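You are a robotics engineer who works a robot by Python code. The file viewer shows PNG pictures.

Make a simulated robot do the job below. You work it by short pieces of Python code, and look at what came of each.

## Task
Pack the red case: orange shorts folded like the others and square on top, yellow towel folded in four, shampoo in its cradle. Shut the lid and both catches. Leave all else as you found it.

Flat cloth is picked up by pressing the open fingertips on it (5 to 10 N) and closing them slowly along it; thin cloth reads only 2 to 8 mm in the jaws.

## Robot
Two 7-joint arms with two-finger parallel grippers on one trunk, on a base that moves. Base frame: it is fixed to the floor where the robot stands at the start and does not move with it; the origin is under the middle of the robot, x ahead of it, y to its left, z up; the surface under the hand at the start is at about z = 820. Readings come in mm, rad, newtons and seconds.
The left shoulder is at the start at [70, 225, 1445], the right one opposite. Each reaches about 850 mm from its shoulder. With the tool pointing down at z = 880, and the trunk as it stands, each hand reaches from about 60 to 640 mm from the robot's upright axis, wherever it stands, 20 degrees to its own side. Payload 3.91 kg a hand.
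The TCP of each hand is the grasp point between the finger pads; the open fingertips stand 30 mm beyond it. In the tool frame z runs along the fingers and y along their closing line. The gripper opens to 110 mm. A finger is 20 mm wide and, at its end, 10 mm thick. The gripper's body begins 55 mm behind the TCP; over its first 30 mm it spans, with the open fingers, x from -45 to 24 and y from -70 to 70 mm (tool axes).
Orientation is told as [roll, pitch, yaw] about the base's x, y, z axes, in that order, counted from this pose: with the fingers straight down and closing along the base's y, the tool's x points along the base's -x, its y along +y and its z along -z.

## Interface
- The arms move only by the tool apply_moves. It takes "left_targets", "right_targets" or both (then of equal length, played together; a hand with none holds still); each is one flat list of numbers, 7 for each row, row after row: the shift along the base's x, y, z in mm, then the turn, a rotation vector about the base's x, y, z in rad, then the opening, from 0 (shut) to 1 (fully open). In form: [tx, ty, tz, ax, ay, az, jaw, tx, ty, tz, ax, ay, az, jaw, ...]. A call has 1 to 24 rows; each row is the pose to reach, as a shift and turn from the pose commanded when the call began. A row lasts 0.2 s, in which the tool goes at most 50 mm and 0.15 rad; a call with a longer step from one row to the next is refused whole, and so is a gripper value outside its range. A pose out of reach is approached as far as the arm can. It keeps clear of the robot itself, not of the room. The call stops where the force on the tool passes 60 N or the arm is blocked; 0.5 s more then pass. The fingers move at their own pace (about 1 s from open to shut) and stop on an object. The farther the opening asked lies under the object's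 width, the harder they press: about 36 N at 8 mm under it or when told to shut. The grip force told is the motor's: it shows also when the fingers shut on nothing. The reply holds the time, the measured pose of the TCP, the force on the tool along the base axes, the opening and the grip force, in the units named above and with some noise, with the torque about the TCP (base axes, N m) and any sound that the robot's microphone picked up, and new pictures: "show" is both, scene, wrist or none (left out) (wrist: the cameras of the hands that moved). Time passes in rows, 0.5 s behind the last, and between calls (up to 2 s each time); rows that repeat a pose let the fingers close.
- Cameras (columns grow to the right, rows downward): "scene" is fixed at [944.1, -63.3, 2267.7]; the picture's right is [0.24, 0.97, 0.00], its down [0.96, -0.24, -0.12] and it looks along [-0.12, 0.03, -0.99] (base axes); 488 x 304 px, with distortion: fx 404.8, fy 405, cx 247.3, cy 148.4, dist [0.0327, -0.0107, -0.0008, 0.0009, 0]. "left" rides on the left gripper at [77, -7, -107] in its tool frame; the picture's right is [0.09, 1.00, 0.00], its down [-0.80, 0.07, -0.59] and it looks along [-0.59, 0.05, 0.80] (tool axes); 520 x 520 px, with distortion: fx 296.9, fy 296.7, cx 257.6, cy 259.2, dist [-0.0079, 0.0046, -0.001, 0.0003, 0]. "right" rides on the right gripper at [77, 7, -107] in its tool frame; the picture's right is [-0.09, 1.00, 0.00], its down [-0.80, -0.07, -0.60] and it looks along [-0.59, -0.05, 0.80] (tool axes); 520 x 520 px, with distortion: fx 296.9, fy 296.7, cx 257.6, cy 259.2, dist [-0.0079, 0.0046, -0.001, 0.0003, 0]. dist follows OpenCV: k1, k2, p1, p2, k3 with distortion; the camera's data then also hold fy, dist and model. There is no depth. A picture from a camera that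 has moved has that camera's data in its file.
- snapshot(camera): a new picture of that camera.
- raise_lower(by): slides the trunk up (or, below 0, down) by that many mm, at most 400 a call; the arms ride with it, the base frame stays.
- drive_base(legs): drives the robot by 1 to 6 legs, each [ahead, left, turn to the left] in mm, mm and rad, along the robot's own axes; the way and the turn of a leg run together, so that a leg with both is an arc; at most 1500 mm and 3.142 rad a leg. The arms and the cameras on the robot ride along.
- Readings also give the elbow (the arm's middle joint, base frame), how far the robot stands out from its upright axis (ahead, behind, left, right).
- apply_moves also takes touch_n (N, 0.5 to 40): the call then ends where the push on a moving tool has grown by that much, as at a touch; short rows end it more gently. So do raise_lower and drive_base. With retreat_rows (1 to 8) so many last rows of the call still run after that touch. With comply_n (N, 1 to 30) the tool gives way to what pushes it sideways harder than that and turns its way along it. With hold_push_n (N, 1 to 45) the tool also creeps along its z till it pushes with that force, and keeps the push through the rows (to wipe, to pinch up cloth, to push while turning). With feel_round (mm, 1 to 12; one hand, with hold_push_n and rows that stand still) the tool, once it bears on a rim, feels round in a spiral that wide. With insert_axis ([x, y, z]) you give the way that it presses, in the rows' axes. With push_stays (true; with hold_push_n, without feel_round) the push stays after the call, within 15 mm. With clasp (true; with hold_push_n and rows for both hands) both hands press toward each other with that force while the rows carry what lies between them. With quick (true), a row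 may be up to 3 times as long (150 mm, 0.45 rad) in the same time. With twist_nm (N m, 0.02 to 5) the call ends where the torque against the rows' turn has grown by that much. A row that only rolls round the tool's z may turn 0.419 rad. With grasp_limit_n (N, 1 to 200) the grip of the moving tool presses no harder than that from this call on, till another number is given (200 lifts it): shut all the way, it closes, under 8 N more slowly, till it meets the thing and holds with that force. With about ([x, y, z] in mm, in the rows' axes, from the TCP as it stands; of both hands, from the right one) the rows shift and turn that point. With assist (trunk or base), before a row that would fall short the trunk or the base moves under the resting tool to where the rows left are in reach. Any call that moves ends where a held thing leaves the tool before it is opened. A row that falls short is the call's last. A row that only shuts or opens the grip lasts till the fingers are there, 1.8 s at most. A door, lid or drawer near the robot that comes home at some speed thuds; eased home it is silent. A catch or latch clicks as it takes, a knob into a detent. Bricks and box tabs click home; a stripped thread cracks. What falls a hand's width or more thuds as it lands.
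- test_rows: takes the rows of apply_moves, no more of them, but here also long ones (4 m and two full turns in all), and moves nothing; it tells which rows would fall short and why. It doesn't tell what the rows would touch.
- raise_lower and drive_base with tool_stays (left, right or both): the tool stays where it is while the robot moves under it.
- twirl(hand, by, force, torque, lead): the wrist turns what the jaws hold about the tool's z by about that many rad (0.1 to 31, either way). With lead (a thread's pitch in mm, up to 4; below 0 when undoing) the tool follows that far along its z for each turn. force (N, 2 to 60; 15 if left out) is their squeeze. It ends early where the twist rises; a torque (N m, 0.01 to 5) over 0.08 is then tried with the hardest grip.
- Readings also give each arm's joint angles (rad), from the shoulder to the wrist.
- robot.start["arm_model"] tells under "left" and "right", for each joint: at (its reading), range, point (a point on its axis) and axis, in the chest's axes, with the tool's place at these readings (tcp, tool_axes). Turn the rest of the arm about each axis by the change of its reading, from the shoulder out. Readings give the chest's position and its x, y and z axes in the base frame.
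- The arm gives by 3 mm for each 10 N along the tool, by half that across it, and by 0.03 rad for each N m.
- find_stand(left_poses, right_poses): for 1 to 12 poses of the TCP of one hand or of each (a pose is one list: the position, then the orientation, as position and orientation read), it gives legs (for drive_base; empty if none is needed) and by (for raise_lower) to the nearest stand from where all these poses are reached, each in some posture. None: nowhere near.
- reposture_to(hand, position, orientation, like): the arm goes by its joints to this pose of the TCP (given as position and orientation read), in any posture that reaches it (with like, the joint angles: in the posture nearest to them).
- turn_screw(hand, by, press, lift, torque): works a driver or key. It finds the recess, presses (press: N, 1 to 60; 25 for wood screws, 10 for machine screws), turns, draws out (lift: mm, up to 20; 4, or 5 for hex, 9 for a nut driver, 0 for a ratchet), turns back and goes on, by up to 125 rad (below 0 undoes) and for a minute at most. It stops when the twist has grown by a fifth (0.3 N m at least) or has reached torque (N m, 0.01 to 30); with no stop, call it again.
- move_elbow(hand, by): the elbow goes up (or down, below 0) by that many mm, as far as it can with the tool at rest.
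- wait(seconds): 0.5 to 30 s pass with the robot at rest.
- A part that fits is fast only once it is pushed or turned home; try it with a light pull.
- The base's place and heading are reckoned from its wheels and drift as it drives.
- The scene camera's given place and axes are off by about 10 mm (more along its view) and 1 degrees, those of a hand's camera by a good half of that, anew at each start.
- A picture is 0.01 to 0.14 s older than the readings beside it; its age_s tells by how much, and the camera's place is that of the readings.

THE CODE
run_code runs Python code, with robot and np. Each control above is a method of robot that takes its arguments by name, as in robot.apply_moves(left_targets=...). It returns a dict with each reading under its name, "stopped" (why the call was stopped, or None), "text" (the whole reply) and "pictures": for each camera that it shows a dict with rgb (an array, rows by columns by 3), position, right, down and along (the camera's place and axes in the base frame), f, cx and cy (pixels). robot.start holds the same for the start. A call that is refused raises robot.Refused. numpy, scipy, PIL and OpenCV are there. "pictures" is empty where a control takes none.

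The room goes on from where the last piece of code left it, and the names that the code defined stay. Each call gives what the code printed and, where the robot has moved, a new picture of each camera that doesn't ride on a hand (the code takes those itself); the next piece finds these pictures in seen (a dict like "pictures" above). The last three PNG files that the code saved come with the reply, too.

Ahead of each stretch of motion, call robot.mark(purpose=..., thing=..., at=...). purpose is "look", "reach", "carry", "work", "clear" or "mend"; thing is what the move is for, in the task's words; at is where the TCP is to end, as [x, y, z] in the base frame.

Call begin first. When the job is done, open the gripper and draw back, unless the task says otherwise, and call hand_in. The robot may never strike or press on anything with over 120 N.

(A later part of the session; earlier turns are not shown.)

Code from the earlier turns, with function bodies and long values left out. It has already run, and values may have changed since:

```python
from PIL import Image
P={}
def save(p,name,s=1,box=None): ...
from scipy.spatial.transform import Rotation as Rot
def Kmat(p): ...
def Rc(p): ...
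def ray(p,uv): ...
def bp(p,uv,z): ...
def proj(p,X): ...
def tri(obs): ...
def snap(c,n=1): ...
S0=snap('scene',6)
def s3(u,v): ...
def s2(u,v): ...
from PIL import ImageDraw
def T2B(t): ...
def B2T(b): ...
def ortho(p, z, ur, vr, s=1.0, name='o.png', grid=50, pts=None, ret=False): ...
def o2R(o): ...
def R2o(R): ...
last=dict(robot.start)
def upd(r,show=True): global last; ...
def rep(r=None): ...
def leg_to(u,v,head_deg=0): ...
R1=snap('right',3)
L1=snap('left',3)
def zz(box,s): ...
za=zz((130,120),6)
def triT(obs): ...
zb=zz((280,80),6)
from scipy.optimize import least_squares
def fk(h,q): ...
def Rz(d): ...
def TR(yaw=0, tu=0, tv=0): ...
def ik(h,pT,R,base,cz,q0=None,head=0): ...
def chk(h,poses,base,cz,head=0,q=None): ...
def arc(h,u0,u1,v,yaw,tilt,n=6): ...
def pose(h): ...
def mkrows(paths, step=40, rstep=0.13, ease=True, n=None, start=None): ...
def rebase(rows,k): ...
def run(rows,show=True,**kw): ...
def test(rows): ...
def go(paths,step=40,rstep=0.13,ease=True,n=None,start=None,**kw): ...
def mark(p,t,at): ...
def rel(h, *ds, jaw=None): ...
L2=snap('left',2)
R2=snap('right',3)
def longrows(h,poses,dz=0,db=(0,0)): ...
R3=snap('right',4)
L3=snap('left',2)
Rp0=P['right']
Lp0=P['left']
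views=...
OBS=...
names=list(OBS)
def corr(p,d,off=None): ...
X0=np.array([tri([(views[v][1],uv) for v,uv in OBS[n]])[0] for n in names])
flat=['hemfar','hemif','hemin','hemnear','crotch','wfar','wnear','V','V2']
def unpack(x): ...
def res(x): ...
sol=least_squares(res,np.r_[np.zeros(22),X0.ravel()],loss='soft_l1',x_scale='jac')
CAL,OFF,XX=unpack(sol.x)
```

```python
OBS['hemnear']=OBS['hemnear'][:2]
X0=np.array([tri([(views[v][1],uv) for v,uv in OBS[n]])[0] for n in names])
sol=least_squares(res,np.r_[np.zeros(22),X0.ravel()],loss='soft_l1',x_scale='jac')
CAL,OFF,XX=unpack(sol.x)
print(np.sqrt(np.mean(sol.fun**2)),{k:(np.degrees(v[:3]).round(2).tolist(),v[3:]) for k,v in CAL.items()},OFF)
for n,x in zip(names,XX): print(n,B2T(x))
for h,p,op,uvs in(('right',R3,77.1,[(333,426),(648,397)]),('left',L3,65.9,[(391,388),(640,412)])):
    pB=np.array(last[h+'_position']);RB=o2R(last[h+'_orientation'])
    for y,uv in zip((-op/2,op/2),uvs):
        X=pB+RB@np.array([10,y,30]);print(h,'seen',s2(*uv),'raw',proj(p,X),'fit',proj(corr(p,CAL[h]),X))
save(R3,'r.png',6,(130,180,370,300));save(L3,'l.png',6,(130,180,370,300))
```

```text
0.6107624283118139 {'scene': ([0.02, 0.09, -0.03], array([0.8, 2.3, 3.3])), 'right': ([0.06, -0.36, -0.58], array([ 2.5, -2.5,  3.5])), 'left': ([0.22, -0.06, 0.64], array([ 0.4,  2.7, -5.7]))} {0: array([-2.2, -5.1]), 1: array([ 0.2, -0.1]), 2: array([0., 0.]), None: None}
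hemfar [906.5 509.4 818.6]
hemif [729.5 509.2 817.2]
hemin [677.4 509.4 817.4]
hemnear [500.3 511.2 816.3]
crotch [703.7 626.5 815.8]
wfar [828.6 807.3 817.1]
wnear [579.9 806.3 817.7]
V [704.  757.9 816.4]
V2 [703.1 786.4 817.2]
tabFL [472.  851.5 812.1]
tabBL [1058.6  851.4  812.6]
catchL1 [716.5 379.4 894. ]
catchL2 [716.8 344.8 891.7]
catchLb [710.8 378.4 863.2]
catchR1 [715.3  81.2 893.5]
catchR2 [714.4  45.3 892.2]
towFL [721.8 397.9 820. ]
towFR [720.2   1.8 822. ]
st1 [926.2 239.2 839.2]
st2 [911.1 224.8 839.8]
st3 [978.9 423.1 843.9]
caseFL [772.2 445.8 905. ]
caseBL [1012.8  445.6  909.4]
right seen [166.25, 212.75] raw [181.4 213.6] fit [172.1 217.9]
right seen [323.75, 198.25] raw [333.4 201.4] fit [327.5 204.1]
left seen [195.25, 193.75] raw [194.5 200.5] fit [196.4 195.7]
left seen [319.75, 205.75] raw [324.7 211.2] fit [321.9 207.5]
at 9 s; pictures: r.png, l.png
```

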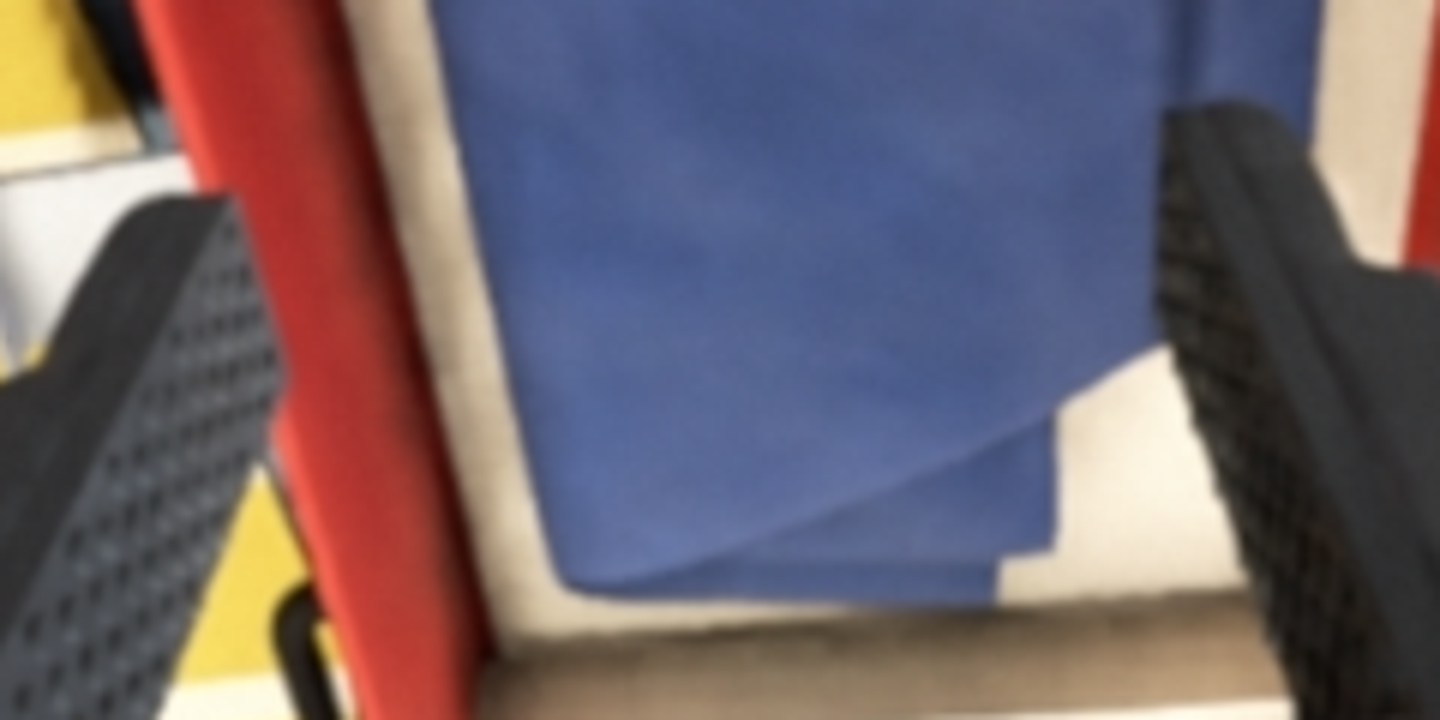

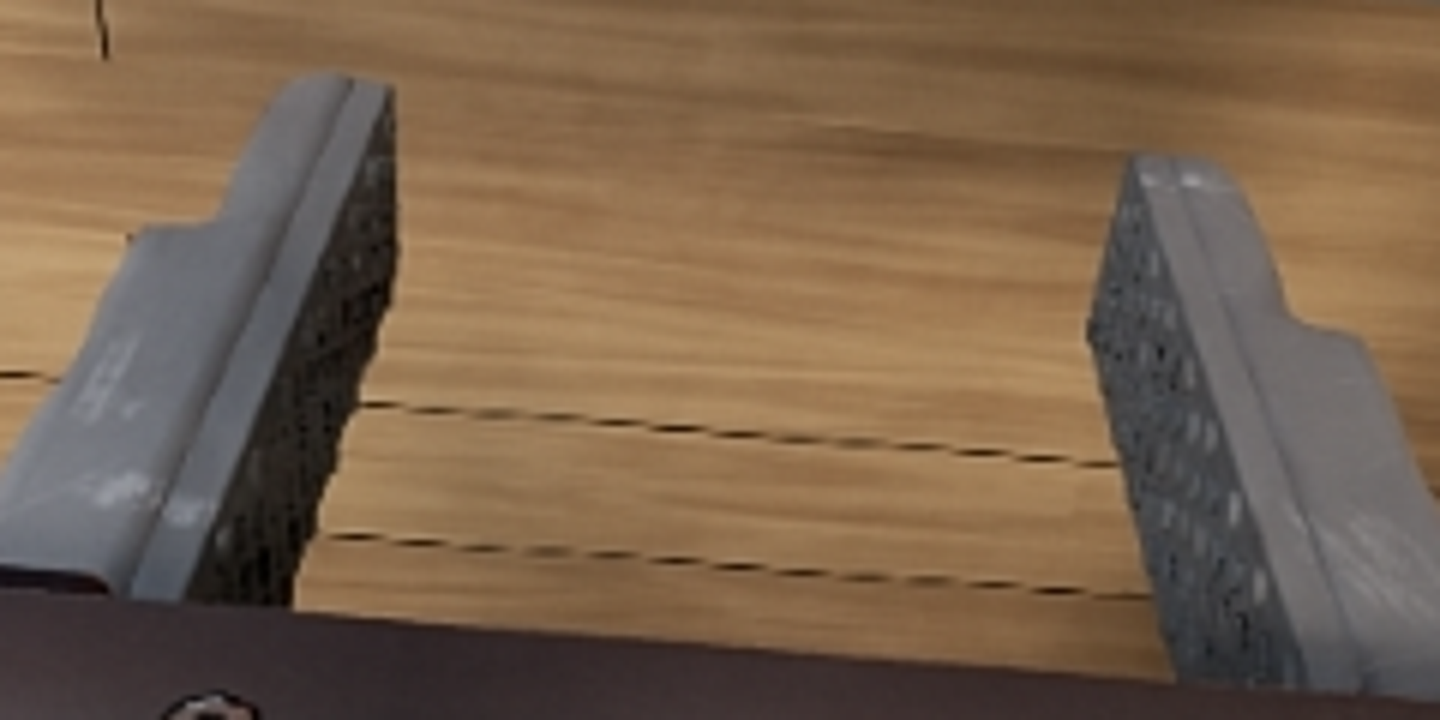

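```python
zc=zz((130,180),6)
TIPS=[]
for h,p,op,uvs in(('right',R3,77.1,[(237,198),(287,380),(1163,112),(1157,300)]),('left',L3,65.9,[(393,88),(399,270),(1131,157),(1088,333)])):
    pB=np.array(last[h+'_position']);RB=o2R(last[h+'_orientation'])
    for (x,y),uv in zip(((10,-op/2),(-10,-op/2),(10,op/2),(-10,op/2)),uvs): TIPS.append((h,p,pB+RB@np.array([x,y,30]),np.array(zc(*uv))))
def res2(x):
    C=unpack(x)[0]
    return np.r_[res(x),np.concatenate([(proj(corr(p,C[h]),X)-uv)/1.2 for h,p,X,uv in TIPS])]
sol=least_squares(res2,sol.x,loss='soft_l1',x_scale='jac')
CAL,OFF,XX=unpack(sol.x)
print(np.sqrt(np.mean(sol.fun**2)),{k:(np.degrees(v[:3]).round(2).tolist(),v[3:]) for k,v in CAL.items()},OFF,sol.fun[-16:])
PT={n:B2T(x) for n,x in zip(names,XX)}
for n in PT: print(n,PT[n])
_snap=snap
def snap(c,n=1): return corr(_snap(c,n),CAL[c])
S0c=corr(S0,CAL['scene']);R2c=corr(R2,CAL['right']);R3c=corr(R3,CAL['right']);R1c=corr(R1,CAL['right'])
print('shampoo',B2T(bp(R2c,s2(716,572),814)),B2T(bp(R2c,s2(689,595),814)))
mark('reach','orange shorts',[884,523,915])
go({'right':[([886,522,1055],TR(-90),.33)],'left':[([809,790,1050],TR(90),.33)]},show=False)
upd(robot.raise_lower(by=-140))
R4=snap('right',2);L4=snap('left',2)
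save(R4,'r.png',2);save(L4,'l.png',2)
```

```text
0.7056372790207729 {'scene': ([0.05, 0.01, -0.02], array([-0.6,  1.6,  1.4])), 'right': ([-0.43, -0.05, -0.46], array([5.1, 2.2, 2. ])), 'left': ([0.42, 0.18, 0.78], array([ 2.3,  4. , -8.8]))} {0: array([-1.3, -5.7]), 1: array([ 0.3, -0.1]), 2: array([0., 0.]), None: None} [ 0.6 -0.9  1.8  1.3 -0.2 -0.3 -0.5  2.6  0.2 -1.   0.1  1.   0.3 -0.7 -0.1  0.9]
hemfar [907.  509.6 822.3]
hemif [729.7 509.7 821.5]
hemin [677.8 510.  821.7]
hemnear [501.3 511.6 820.5]
crotch [704.1 626.9 819.5]
wfar [828.5 807.6 821.3]
wnear [580.6 806.5 821.8]
V [704.2 758.4 820.5]
V2 [703.1 786.9 821.2]
tabFL [472.9 851.8 815.9]
tabBL [1058.8  851.9  816.8]
catchL1 [717.6 380.3 897.3]
catchL2 [717.7 345.7 895.4]
catchLb [711.5 379.2 866.6]
catchR1 [716.1  82.4 897.8]
catchR2 [715.1  46.6 896.6]
towFL [722.1 398.5 823.4]
towFR [720.4   2.3 825.9]
st1 [926.4 239.9 841.4]
st2 [911.3 225.5 841.9]
st3 [978.9 423.5 848.6]
caseFL [773.  445.9 908.3]
caseBL [1012.5  445.6  914.8]
shampoo [956.3 580.1 814. ] [976.6 563.1 814. ]
t=12.5 stopped=None
 left T[808.9 790.2 910.1] z[-0.0, -0.0, -1.0] y[-1.0, -0.0, 0.0] F[-1.   0.6  1.7] open 36.5 grip 0.1 q[0.48, -0.07, -0.11, 1.3, -0.04, -1.78, 1.74]
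 right T[885.8 522.2 915.7] z[0.01, 0.0, -1.0] y[1.0, -0.0, 0.0] F[ 2.2 -0.7  0.8] open 35.8 grip 0.0 q[0.82, -0.16, -0.15, 0.78, 0.2, -1.6, 1.6]
 base T[227.3 635.3] head -0.1 chest z 1305
at 12 s; pictures: scene, r.png, l.png
```

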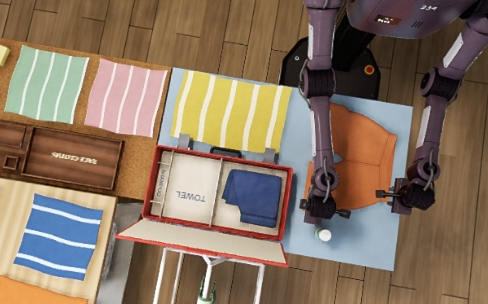

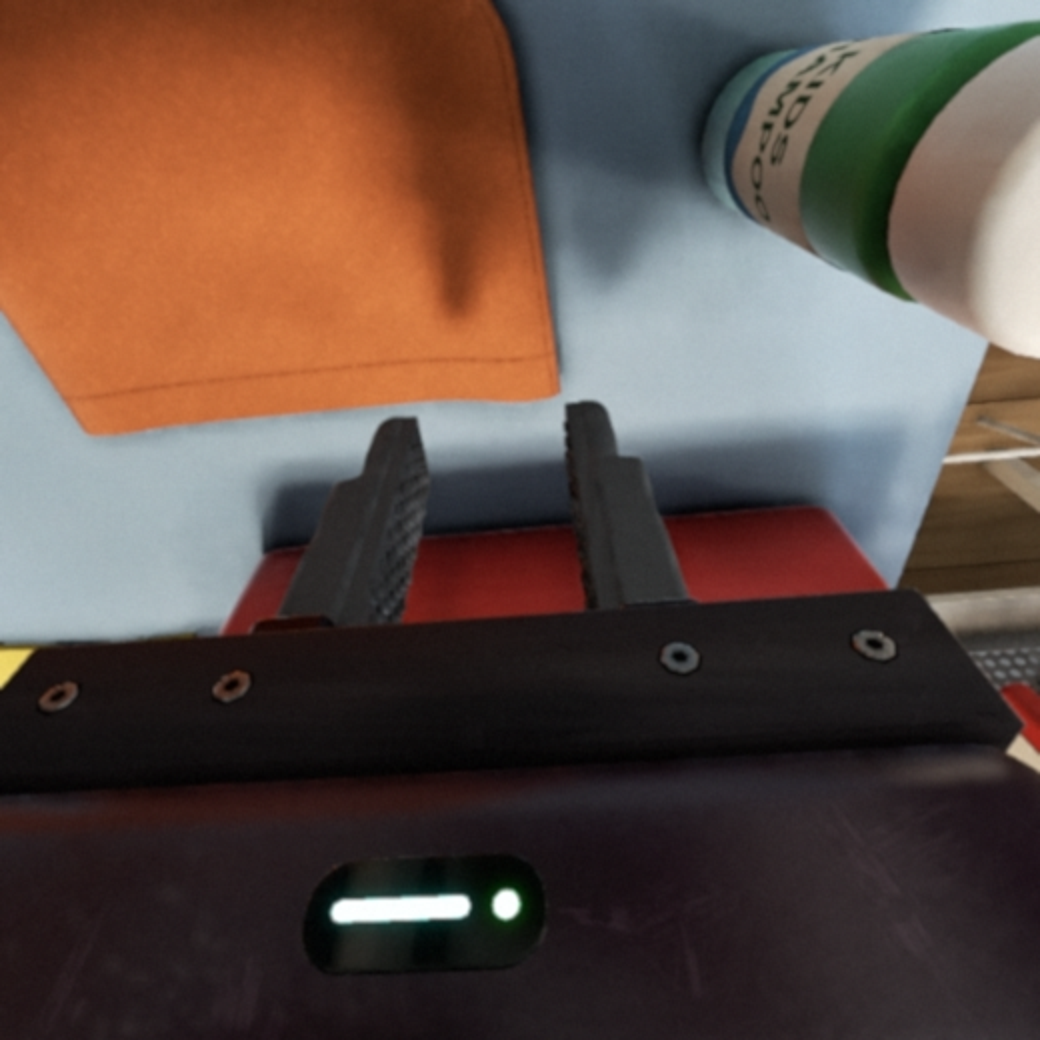

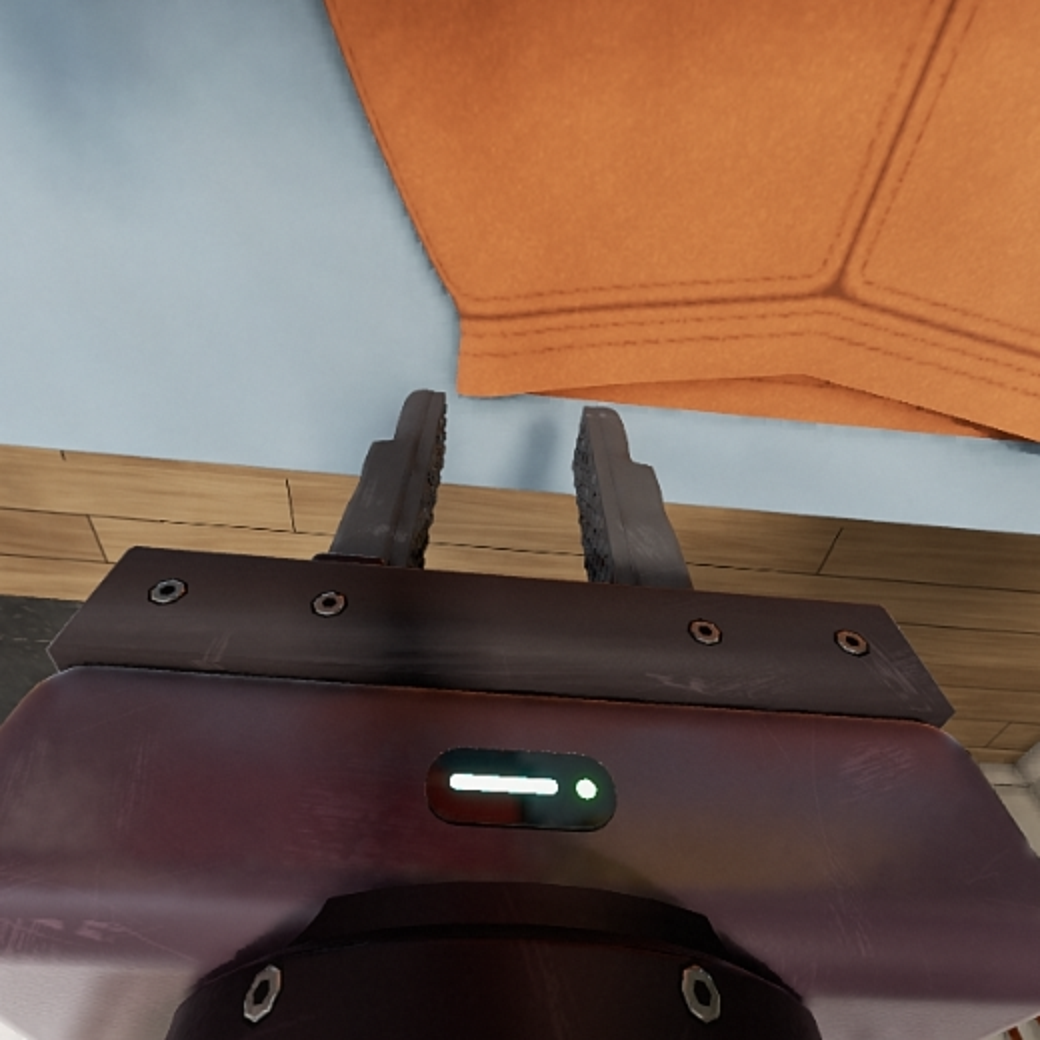

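```python
b=np.array([B2T(bp(R4,s2(*uv),816)) for uv in [(755,58),(722,92),(705,130),(703,165),(717,195),(735,208)]]);print(b)
A=np.c_[2*b[:,:2],np.ones(len(b))];c=np.linalg.lstsq(A,(b[:,:2]**2).sum(1),rcond=None)[0];print('base circle',c[:2],np.sqrt(c[2]+c[0]**2+c[1]**2))
for z in (900,920,940,960,980): print(z,B2T(bp(S0c,zb(271,931),z)), np.linalg.norm(bp(S0c,zb(308,931),z)-bp(S0c,zb(234,931),z)))
print('hem',triT([(R4,s2(560,395)),(R3c,s2(569,104))]),B2T(bp(R4,s2(560,395),821)),B2T(bp(R4,s2(555,352),821)))
print('waist',triT([(L4,s2(457,396)),(corr(L3,CAL['left']),s2(462,255))]),B2T(bp(L4,s2(457,396),821)),B2T(bp(L4,s2(460,312),821)))
im=R4['rgb'].copy();I=Image.fromarray(im).resize((1040,1040),Image.BICUBIC);d=ImageDraw.Draw(I)
for z in (816,850,880,900,920,940):
    a=np.linspace(0,2*np.pi,40);q=proj(R4,T2B(np.c_[975+21*np.cos(a),583+21*np.sin(a),a*0+z]));d.line([tuple(x) for x in (q+.5)*2],fill=(255,0,255))
I.save('r.png')
```

```text
[[965.2 596.7 816. ]
 [956.9 589.9 816. ]
 [952.9 581.3 816. ]
 [953.1 572.4 816. ]
 [958.1 563.9 816. ]
 [964.  559.8 816. ]]
base circle [972.8 577.8] 20.179661404574095
900 [973.4 585.6 900. ] 40.646632945323304
920 [972.2 581.6 920. ] 40.05155111652721
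940 [971.  577.6 940. ] 39.456469287731046
960 [969.9 573.6 960. ] 38.86138745893485
980 [968.7 569.6 980. ] 38.26630563013875
hem (array([906.1, 509.8, 831.2]), [array([ 0.4, -0. ]), array([-0.3,  0. ])]) [906.3 505.2 821. ] [905.4 521.3 821. ]
waist (array([828.1, 806.2, 828.3]), [array([-0.1, -0. ]), array([0.1, 0. ])]) [828.5 809.7 821. ] [828.8 778.4 821. ]
at 12 s; pictures: r.png
```

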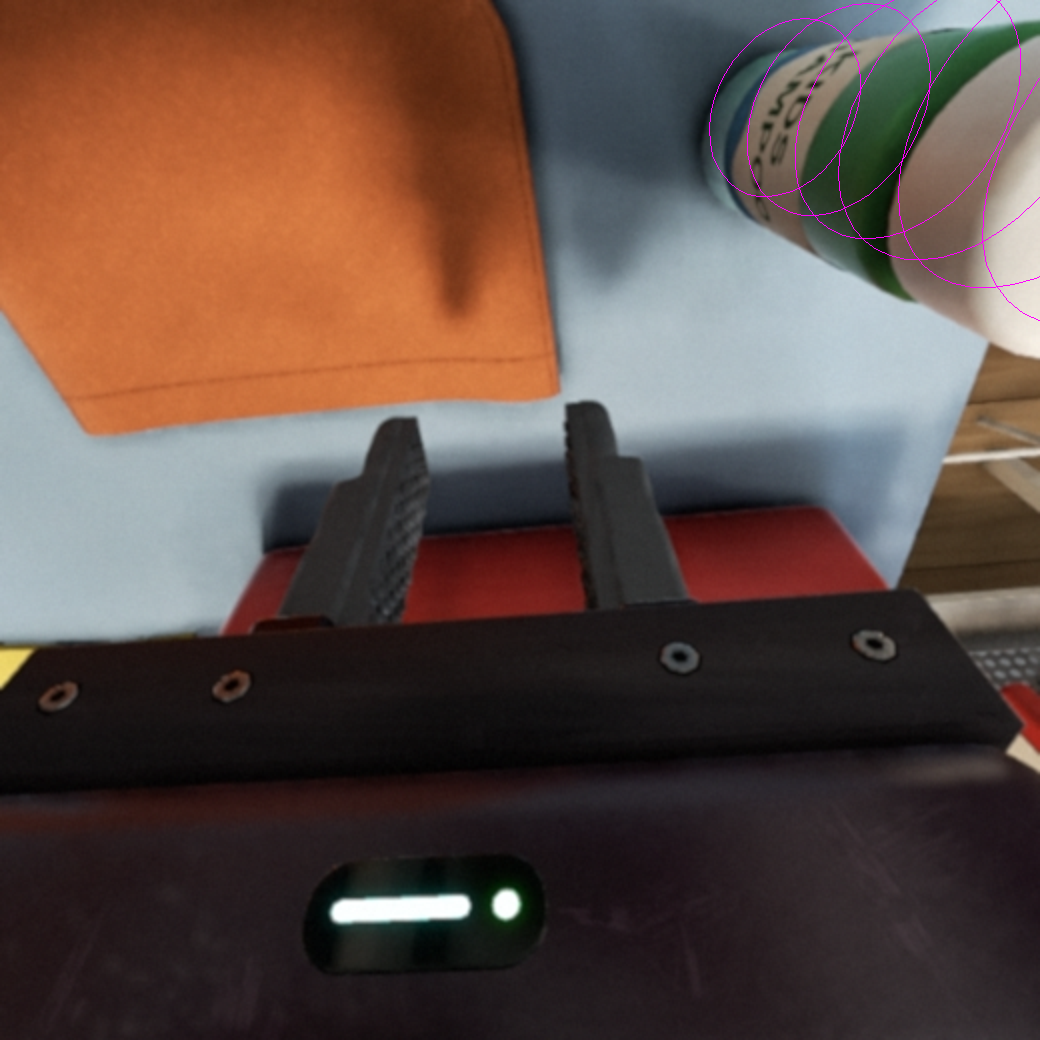

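```python
mark('reach','orange shorts',[876,524,854])
go({'right':[([876,524,862],TR(-90),48/110)],'left':[([798.5,792,862],TR(90),48/110)]},step=25)
r=run({h:rel(h,*[(0,0,0)]*6) for h in('left','right')},hold_push_n=7)
R5=snap('right');L5=snap('left')
save(R5,'r.png',2);save(L5,'l.png',2)
```

```text
rows 4
t=14.2 stopped=None
 left T[798.3 792.7 861.5] z[-0.0, -0.0, -1.0] y[-1.0, -0.0, 0.0] F[-0.2  1.9  0. ] open 46.4 grip 0.2 q[0.42, -0.06, -0.12, 1.24, -0.03, -1.66, 1.73]
 right T[876.4 523.9 862.3] z[-0.0, 0.0, -1.0] y[1.0, -0.0, -0.0] F[1.1 0.2 0.1] open 48.0 grip 0.0 q[0.8, -0.17, -0.13, 0.66, 0.2, -1.46, 1.59]
 base T[227.3 635.3] head -0.1 chest z 1305
  > left joints allow a turn about the tool's z of: [6.109, -2.618]
  > right joints allow a turn about the tool's z of: [2.094, -5.585]
rows 6
t=15.6 stopped=None
 left T[798.8 792.6 852.8] z[-0.0, -0.0, -1.0] y[-1.0, -0.0, 0.0] F[-2.2  1.   7.9] open 46.4 grip 0.1 q[0.43, -0.06, -0.12, 1.21, -0.03, -1.63, 1.73]
 right T[876.4 523.4 852.8] z[-0.0, 0.0, -1.0] y[1.0, -0.0, -0.0] F[-0.8 -1.1  5.8] open 48.0 grip 0.5 q[0.82, -0.17, -0.12, 0.59, 0.19, -1.42, 1.6]
 base T[227.2 635.3] head -0.1 chest z 1306
  > left joints allow a turn about the tool's z of: [6.283, -2.443]
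  > right joints allow a turn about the tool's z of: [1.92, -5.411]
at 16 s; pictures: scene, r.png, l.png
```

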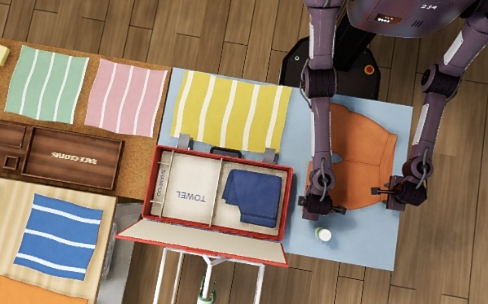

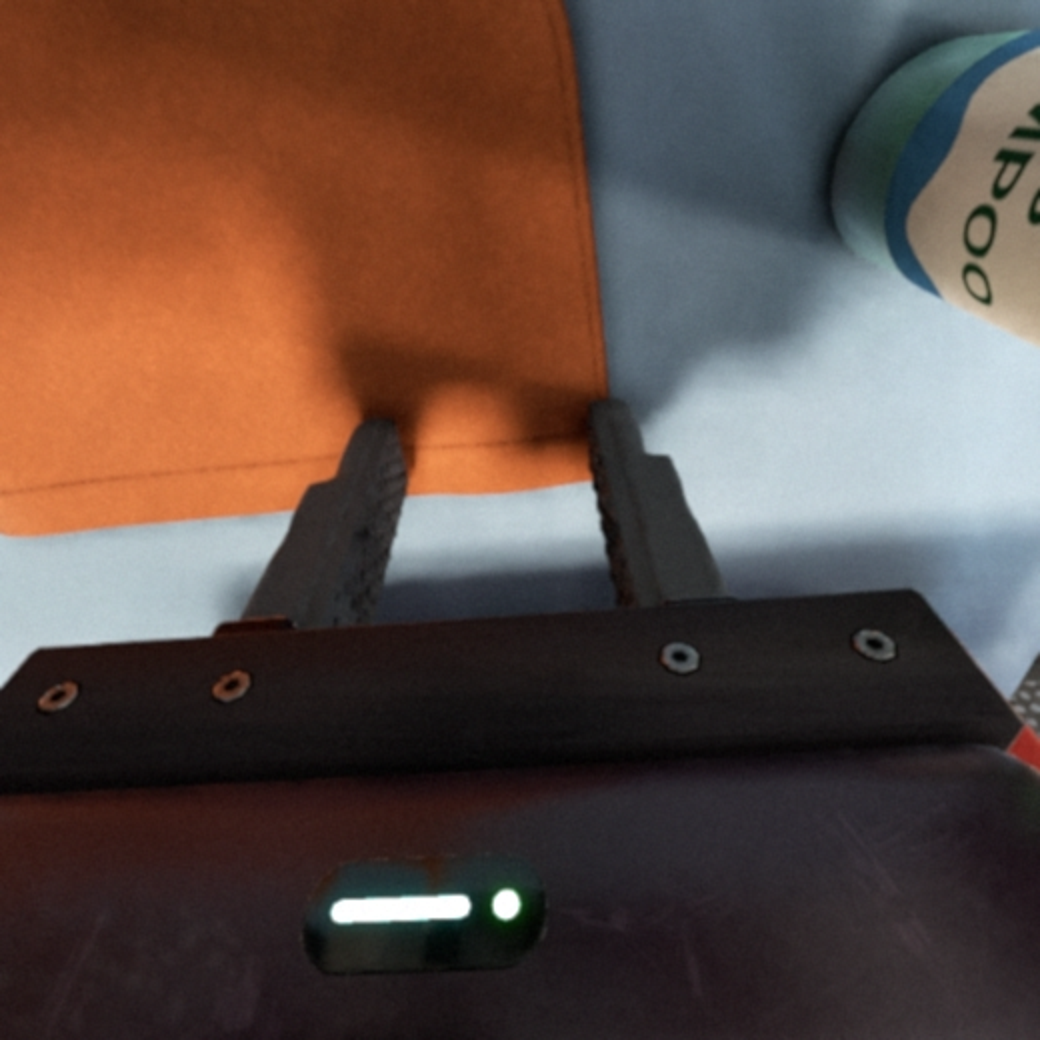

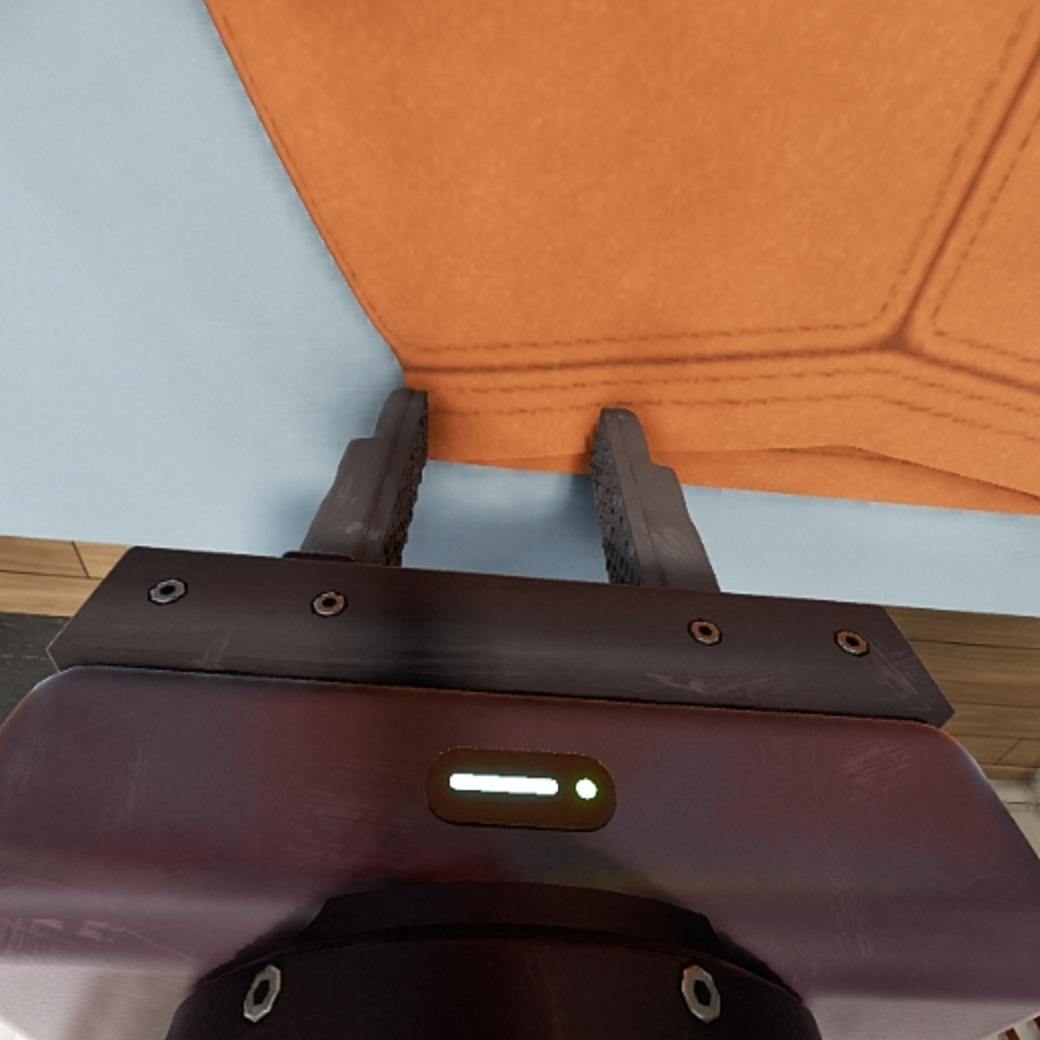

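```python
def pinchrows(h,w0,dirT,wend=8,stepw=5):
    ws=list(np.arange(w0-stepw,wend,-stepw));ds=[]
    for w in ws: ds.append(np.r_[np.array(dirT)*(w0-w)/2,w/110])
    e=np.array(dirT)*(w0-wend)/2
    ds+= [np.r_[e,0]]*3
    return rel(h,*ds)
mark('work','orange shorts',[856,524,853])
r=run({h:pinchrows(h,48,(-1,0,0)) for h in('left','right')},hold_push_n=7)
R5=snap('right');L5=snap('left')
save(R5,'r.png',2);save(L5,'l.png',2)
```

```text
rows 10
t=17.9 stopped=None
 left T[779.9 791.6 853.2] z[0.01, 0.0, -1.0] y[-1.0, -0.0, -0.01] F[ 0.9 -2.4  6. ] open 7.7 grip 15.8 q[0.35, -0.05, -0.13, 1.31, -0.02, -1.65, 1.73]
 right T[856.8 524.1 852.8] z[0.0, -0.0, -1.0] y[1.0, -0.0, 0.0] F[1.7 1.7 6.8] open 7.4 grip 32.0 q[0.7, -0.16, -0.16, 0.78, 0.22, -1.49, 1.58]
 base T[227.3 635.3] head -0.1 chest z 1305
  > left joints allow a turn about the tool's z of: [6.109, -2.618]
  > right joints allow a turn about the tool's z of: [1.571, -5.76]
at 18 s; pictures: scene, r.png, l.png
```

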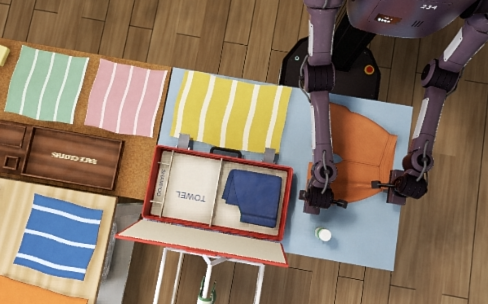

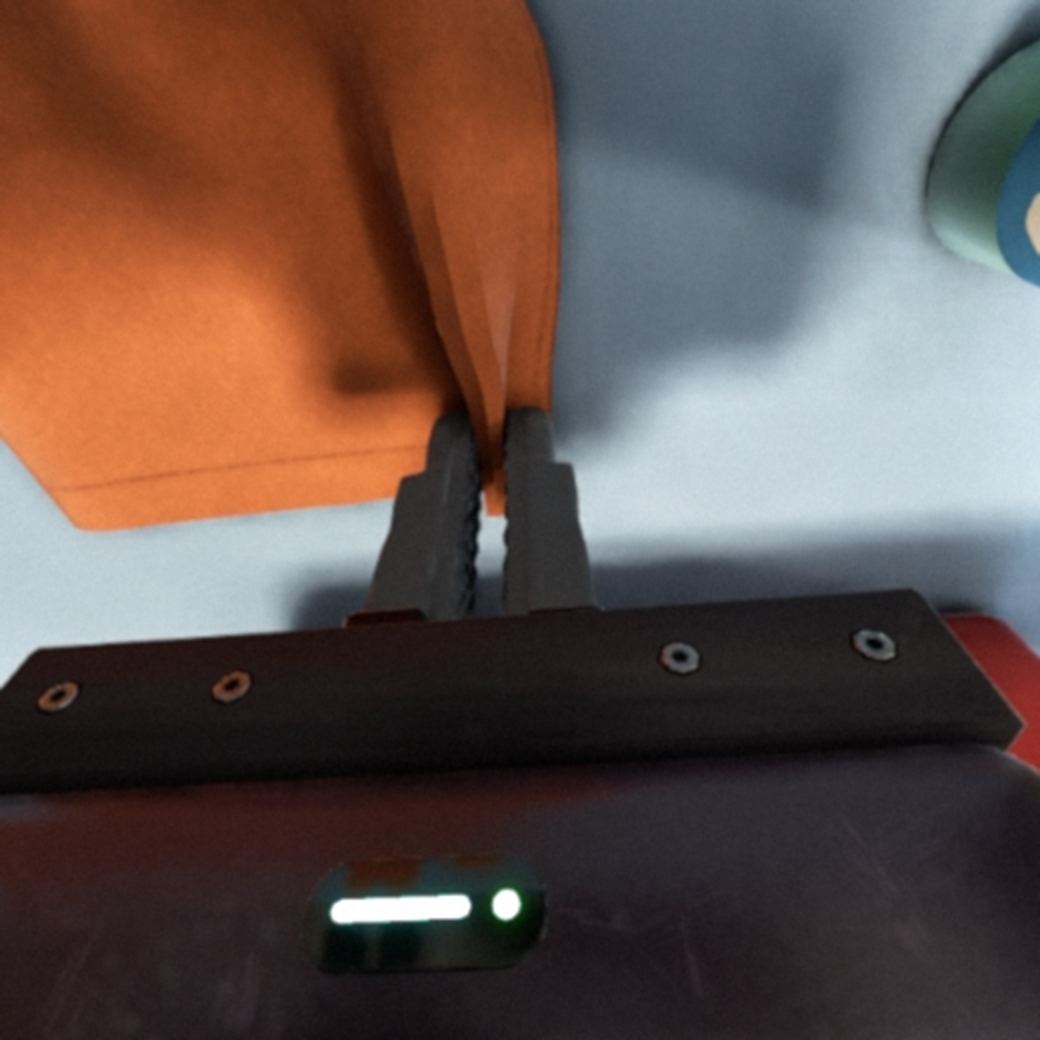

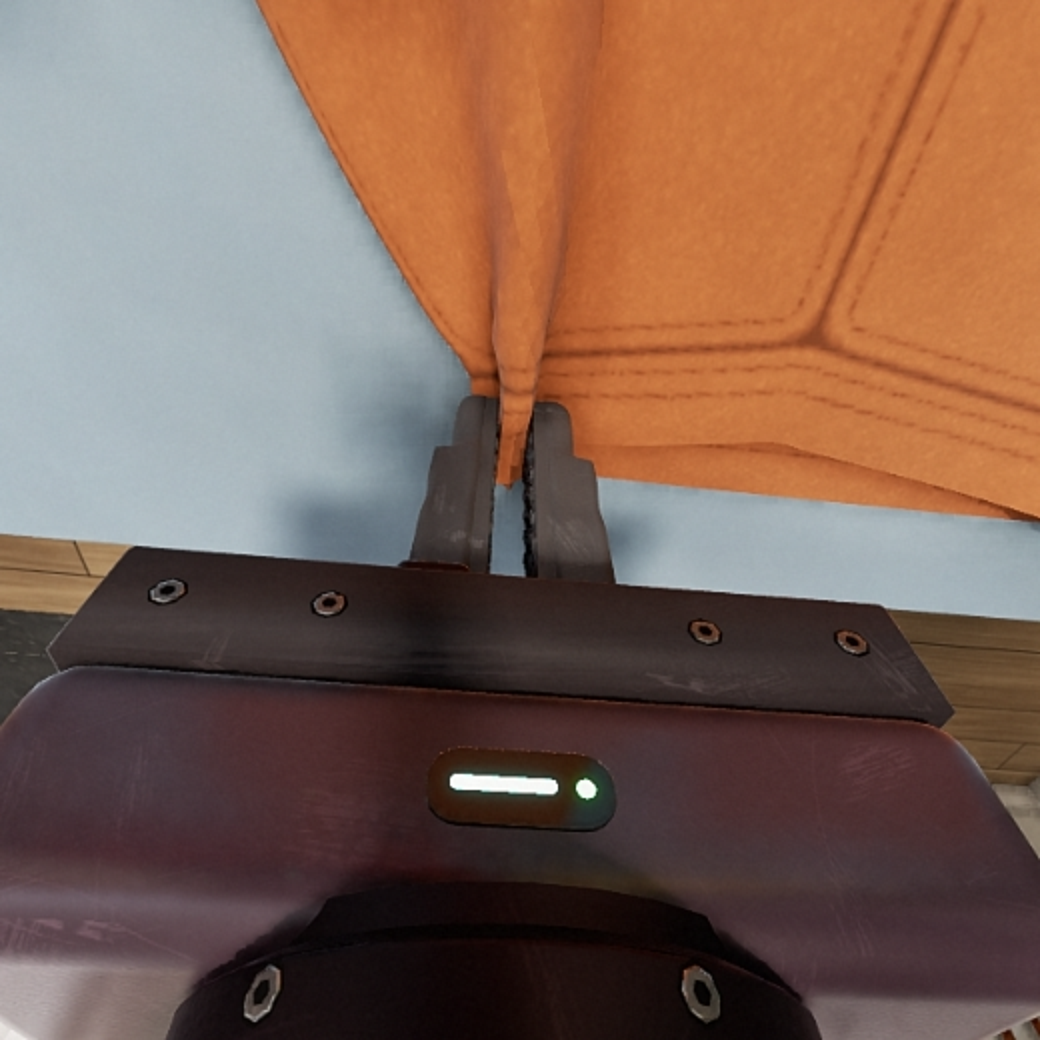

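```python
def tip2tcp(tip,R): return np.array(tip,float)-30*R[:,2]
def tipof(h):
    p,R=pose(h);return p+30*R[:,2]
def foldarc(h,end,yaw,tu=0,tv=0,hk=0.8,n=10,t0=(0,0),jaw=0):
    s=tipof(h);end=np.array(end,float);r=np.linalg.norm((end-s)[:2])/2;w=[]
    for a in np.linspace(0,np.pi,n+1)[1:]:
        f=(1-np.cos(a))/2;g=a/np.pi
        R=TR(yaw,t0[0]+(tu-t0[0])*g,t0[1]+(tv-t0[1])*g)
        w.append((tip2tcp(s+(end-s)*f+[0,0,hk*r*np.sin(a)],R),R,jaw))
    return w
rows=mkrows({'right':foldarc('right',[560,524,846],-90,40),'left':foldarc('left',[637,791.5,846],90,40)},step=28)
test(rows);print(len(rows['left']))
```

```text
test(18 rows): every row is in reach
18
at 18 s; pictures: scene
```

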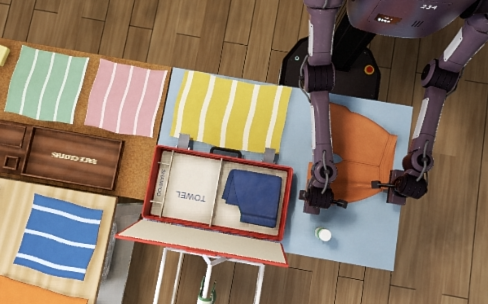

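```python
mark('work','orange shorts',[541,524,869])
run(rows)
R5=snap('right');L5=snap('left');S=snap('scene',2)
save(R5,'r.png',2);save(L5,'l.png',2);ortho(S,826,(430,950),(400,900),2,'o.png')
```

```text
rows 18
t=22.2 stopped=None
 left T[615.5 792.6 865.9] z[0.64, -0.0, -0.77] y[-0.77, 0.0, -0.64] F[-1.2  0.2  2.9] open 7.0 grip 12.3 q[-0.29, 0.66, -0.73, 2.12, 0.53, -0.95, 2.03]
 right T[540.1 523.5 864.9] z[0.63, -0.0, -0.77] y[0.77, 0.0, 0.63] F[1.6 2.  4.5] open 3.5 grip 35.9 q[1.17, 0.56, -2.56, 2.17, 0.91, -1.4, 3.03]
 base T[227.2 635.3] head -0.1 chest z 1305
  > left joints allow a turn about the tool's z of: [6.283, -1.745]
  > right joints allow a turn about the tool's z of: [0.524, -6.283]
at 22 s; pictures: scene, r.png, l.png, o.png
```

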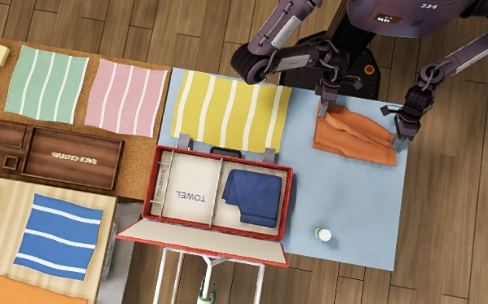

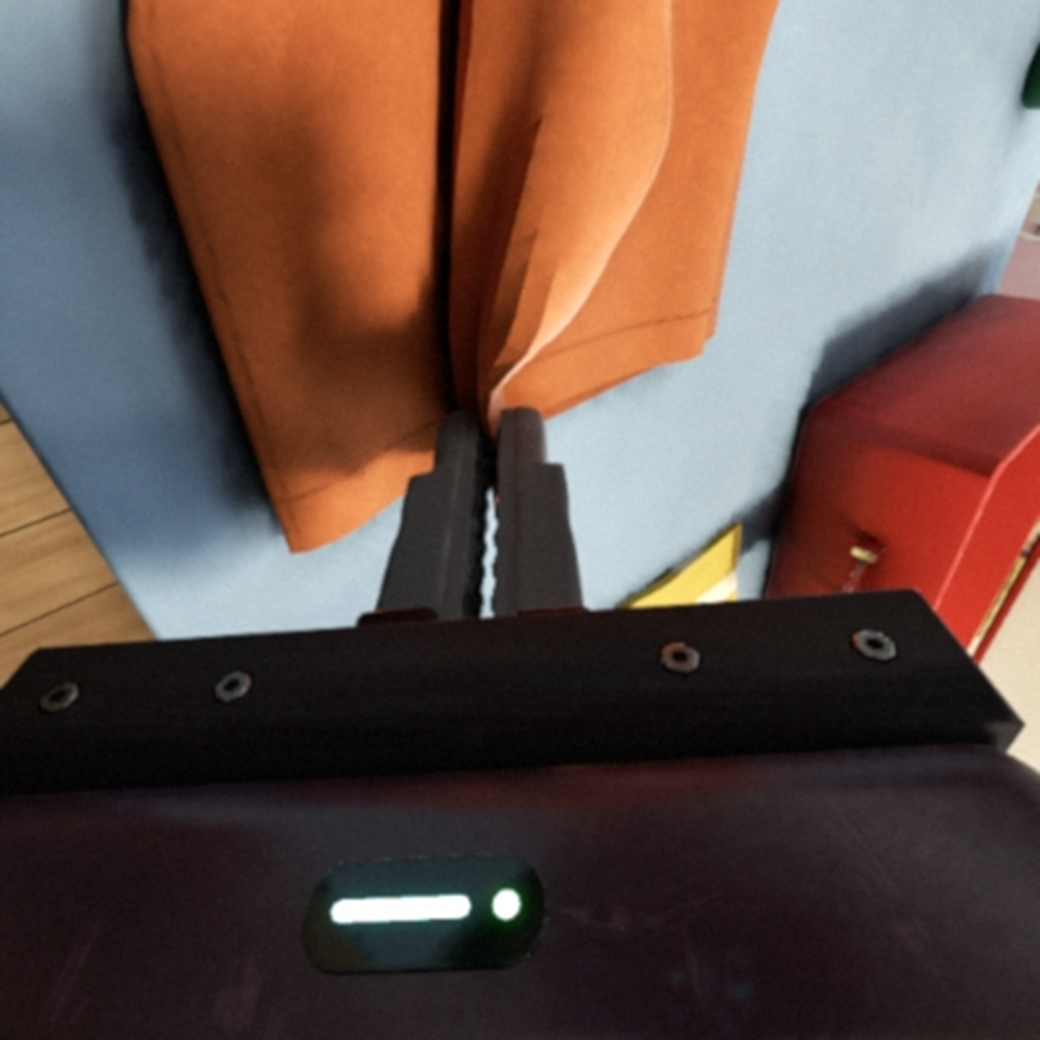

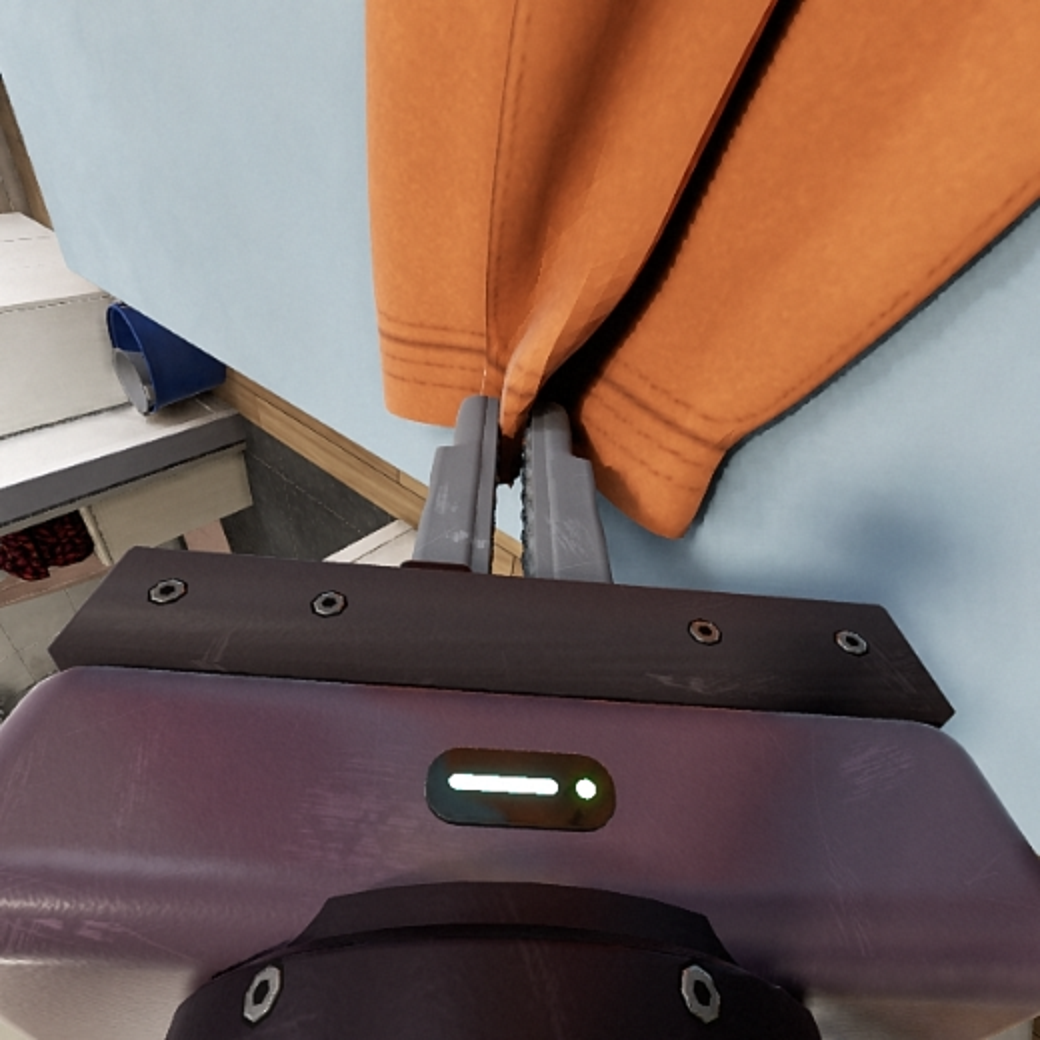

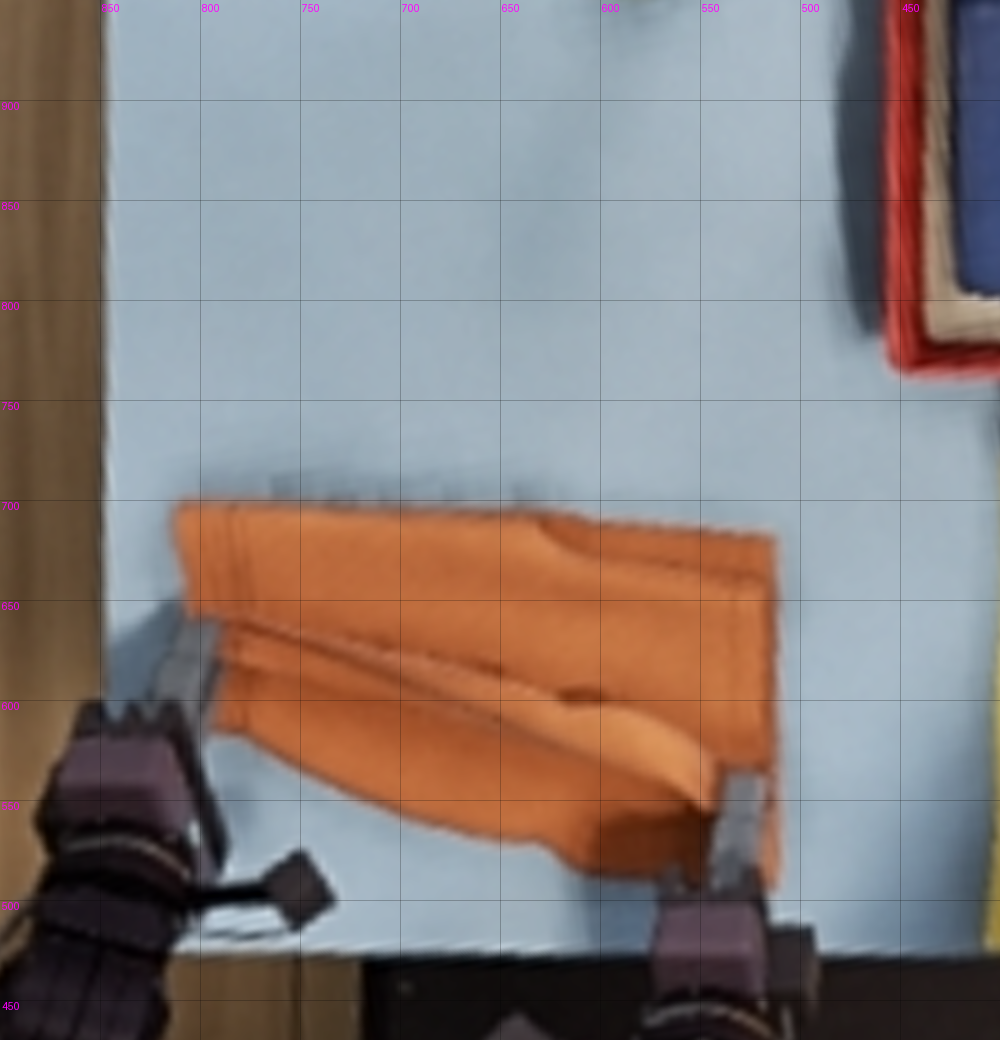

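```python
R5=snap('right',4);L5=snap('left',3);S=snap('scene',8)
save(R5,'r.png',4,(150,0,420,300));save(L5,'l.png',4,(150,0,420,300));ortho(S,830,(480,730),(480,840),4,'o.png',grid=0)
```

```text
at 22 s; pictures: r.png, l.png, o.png
```

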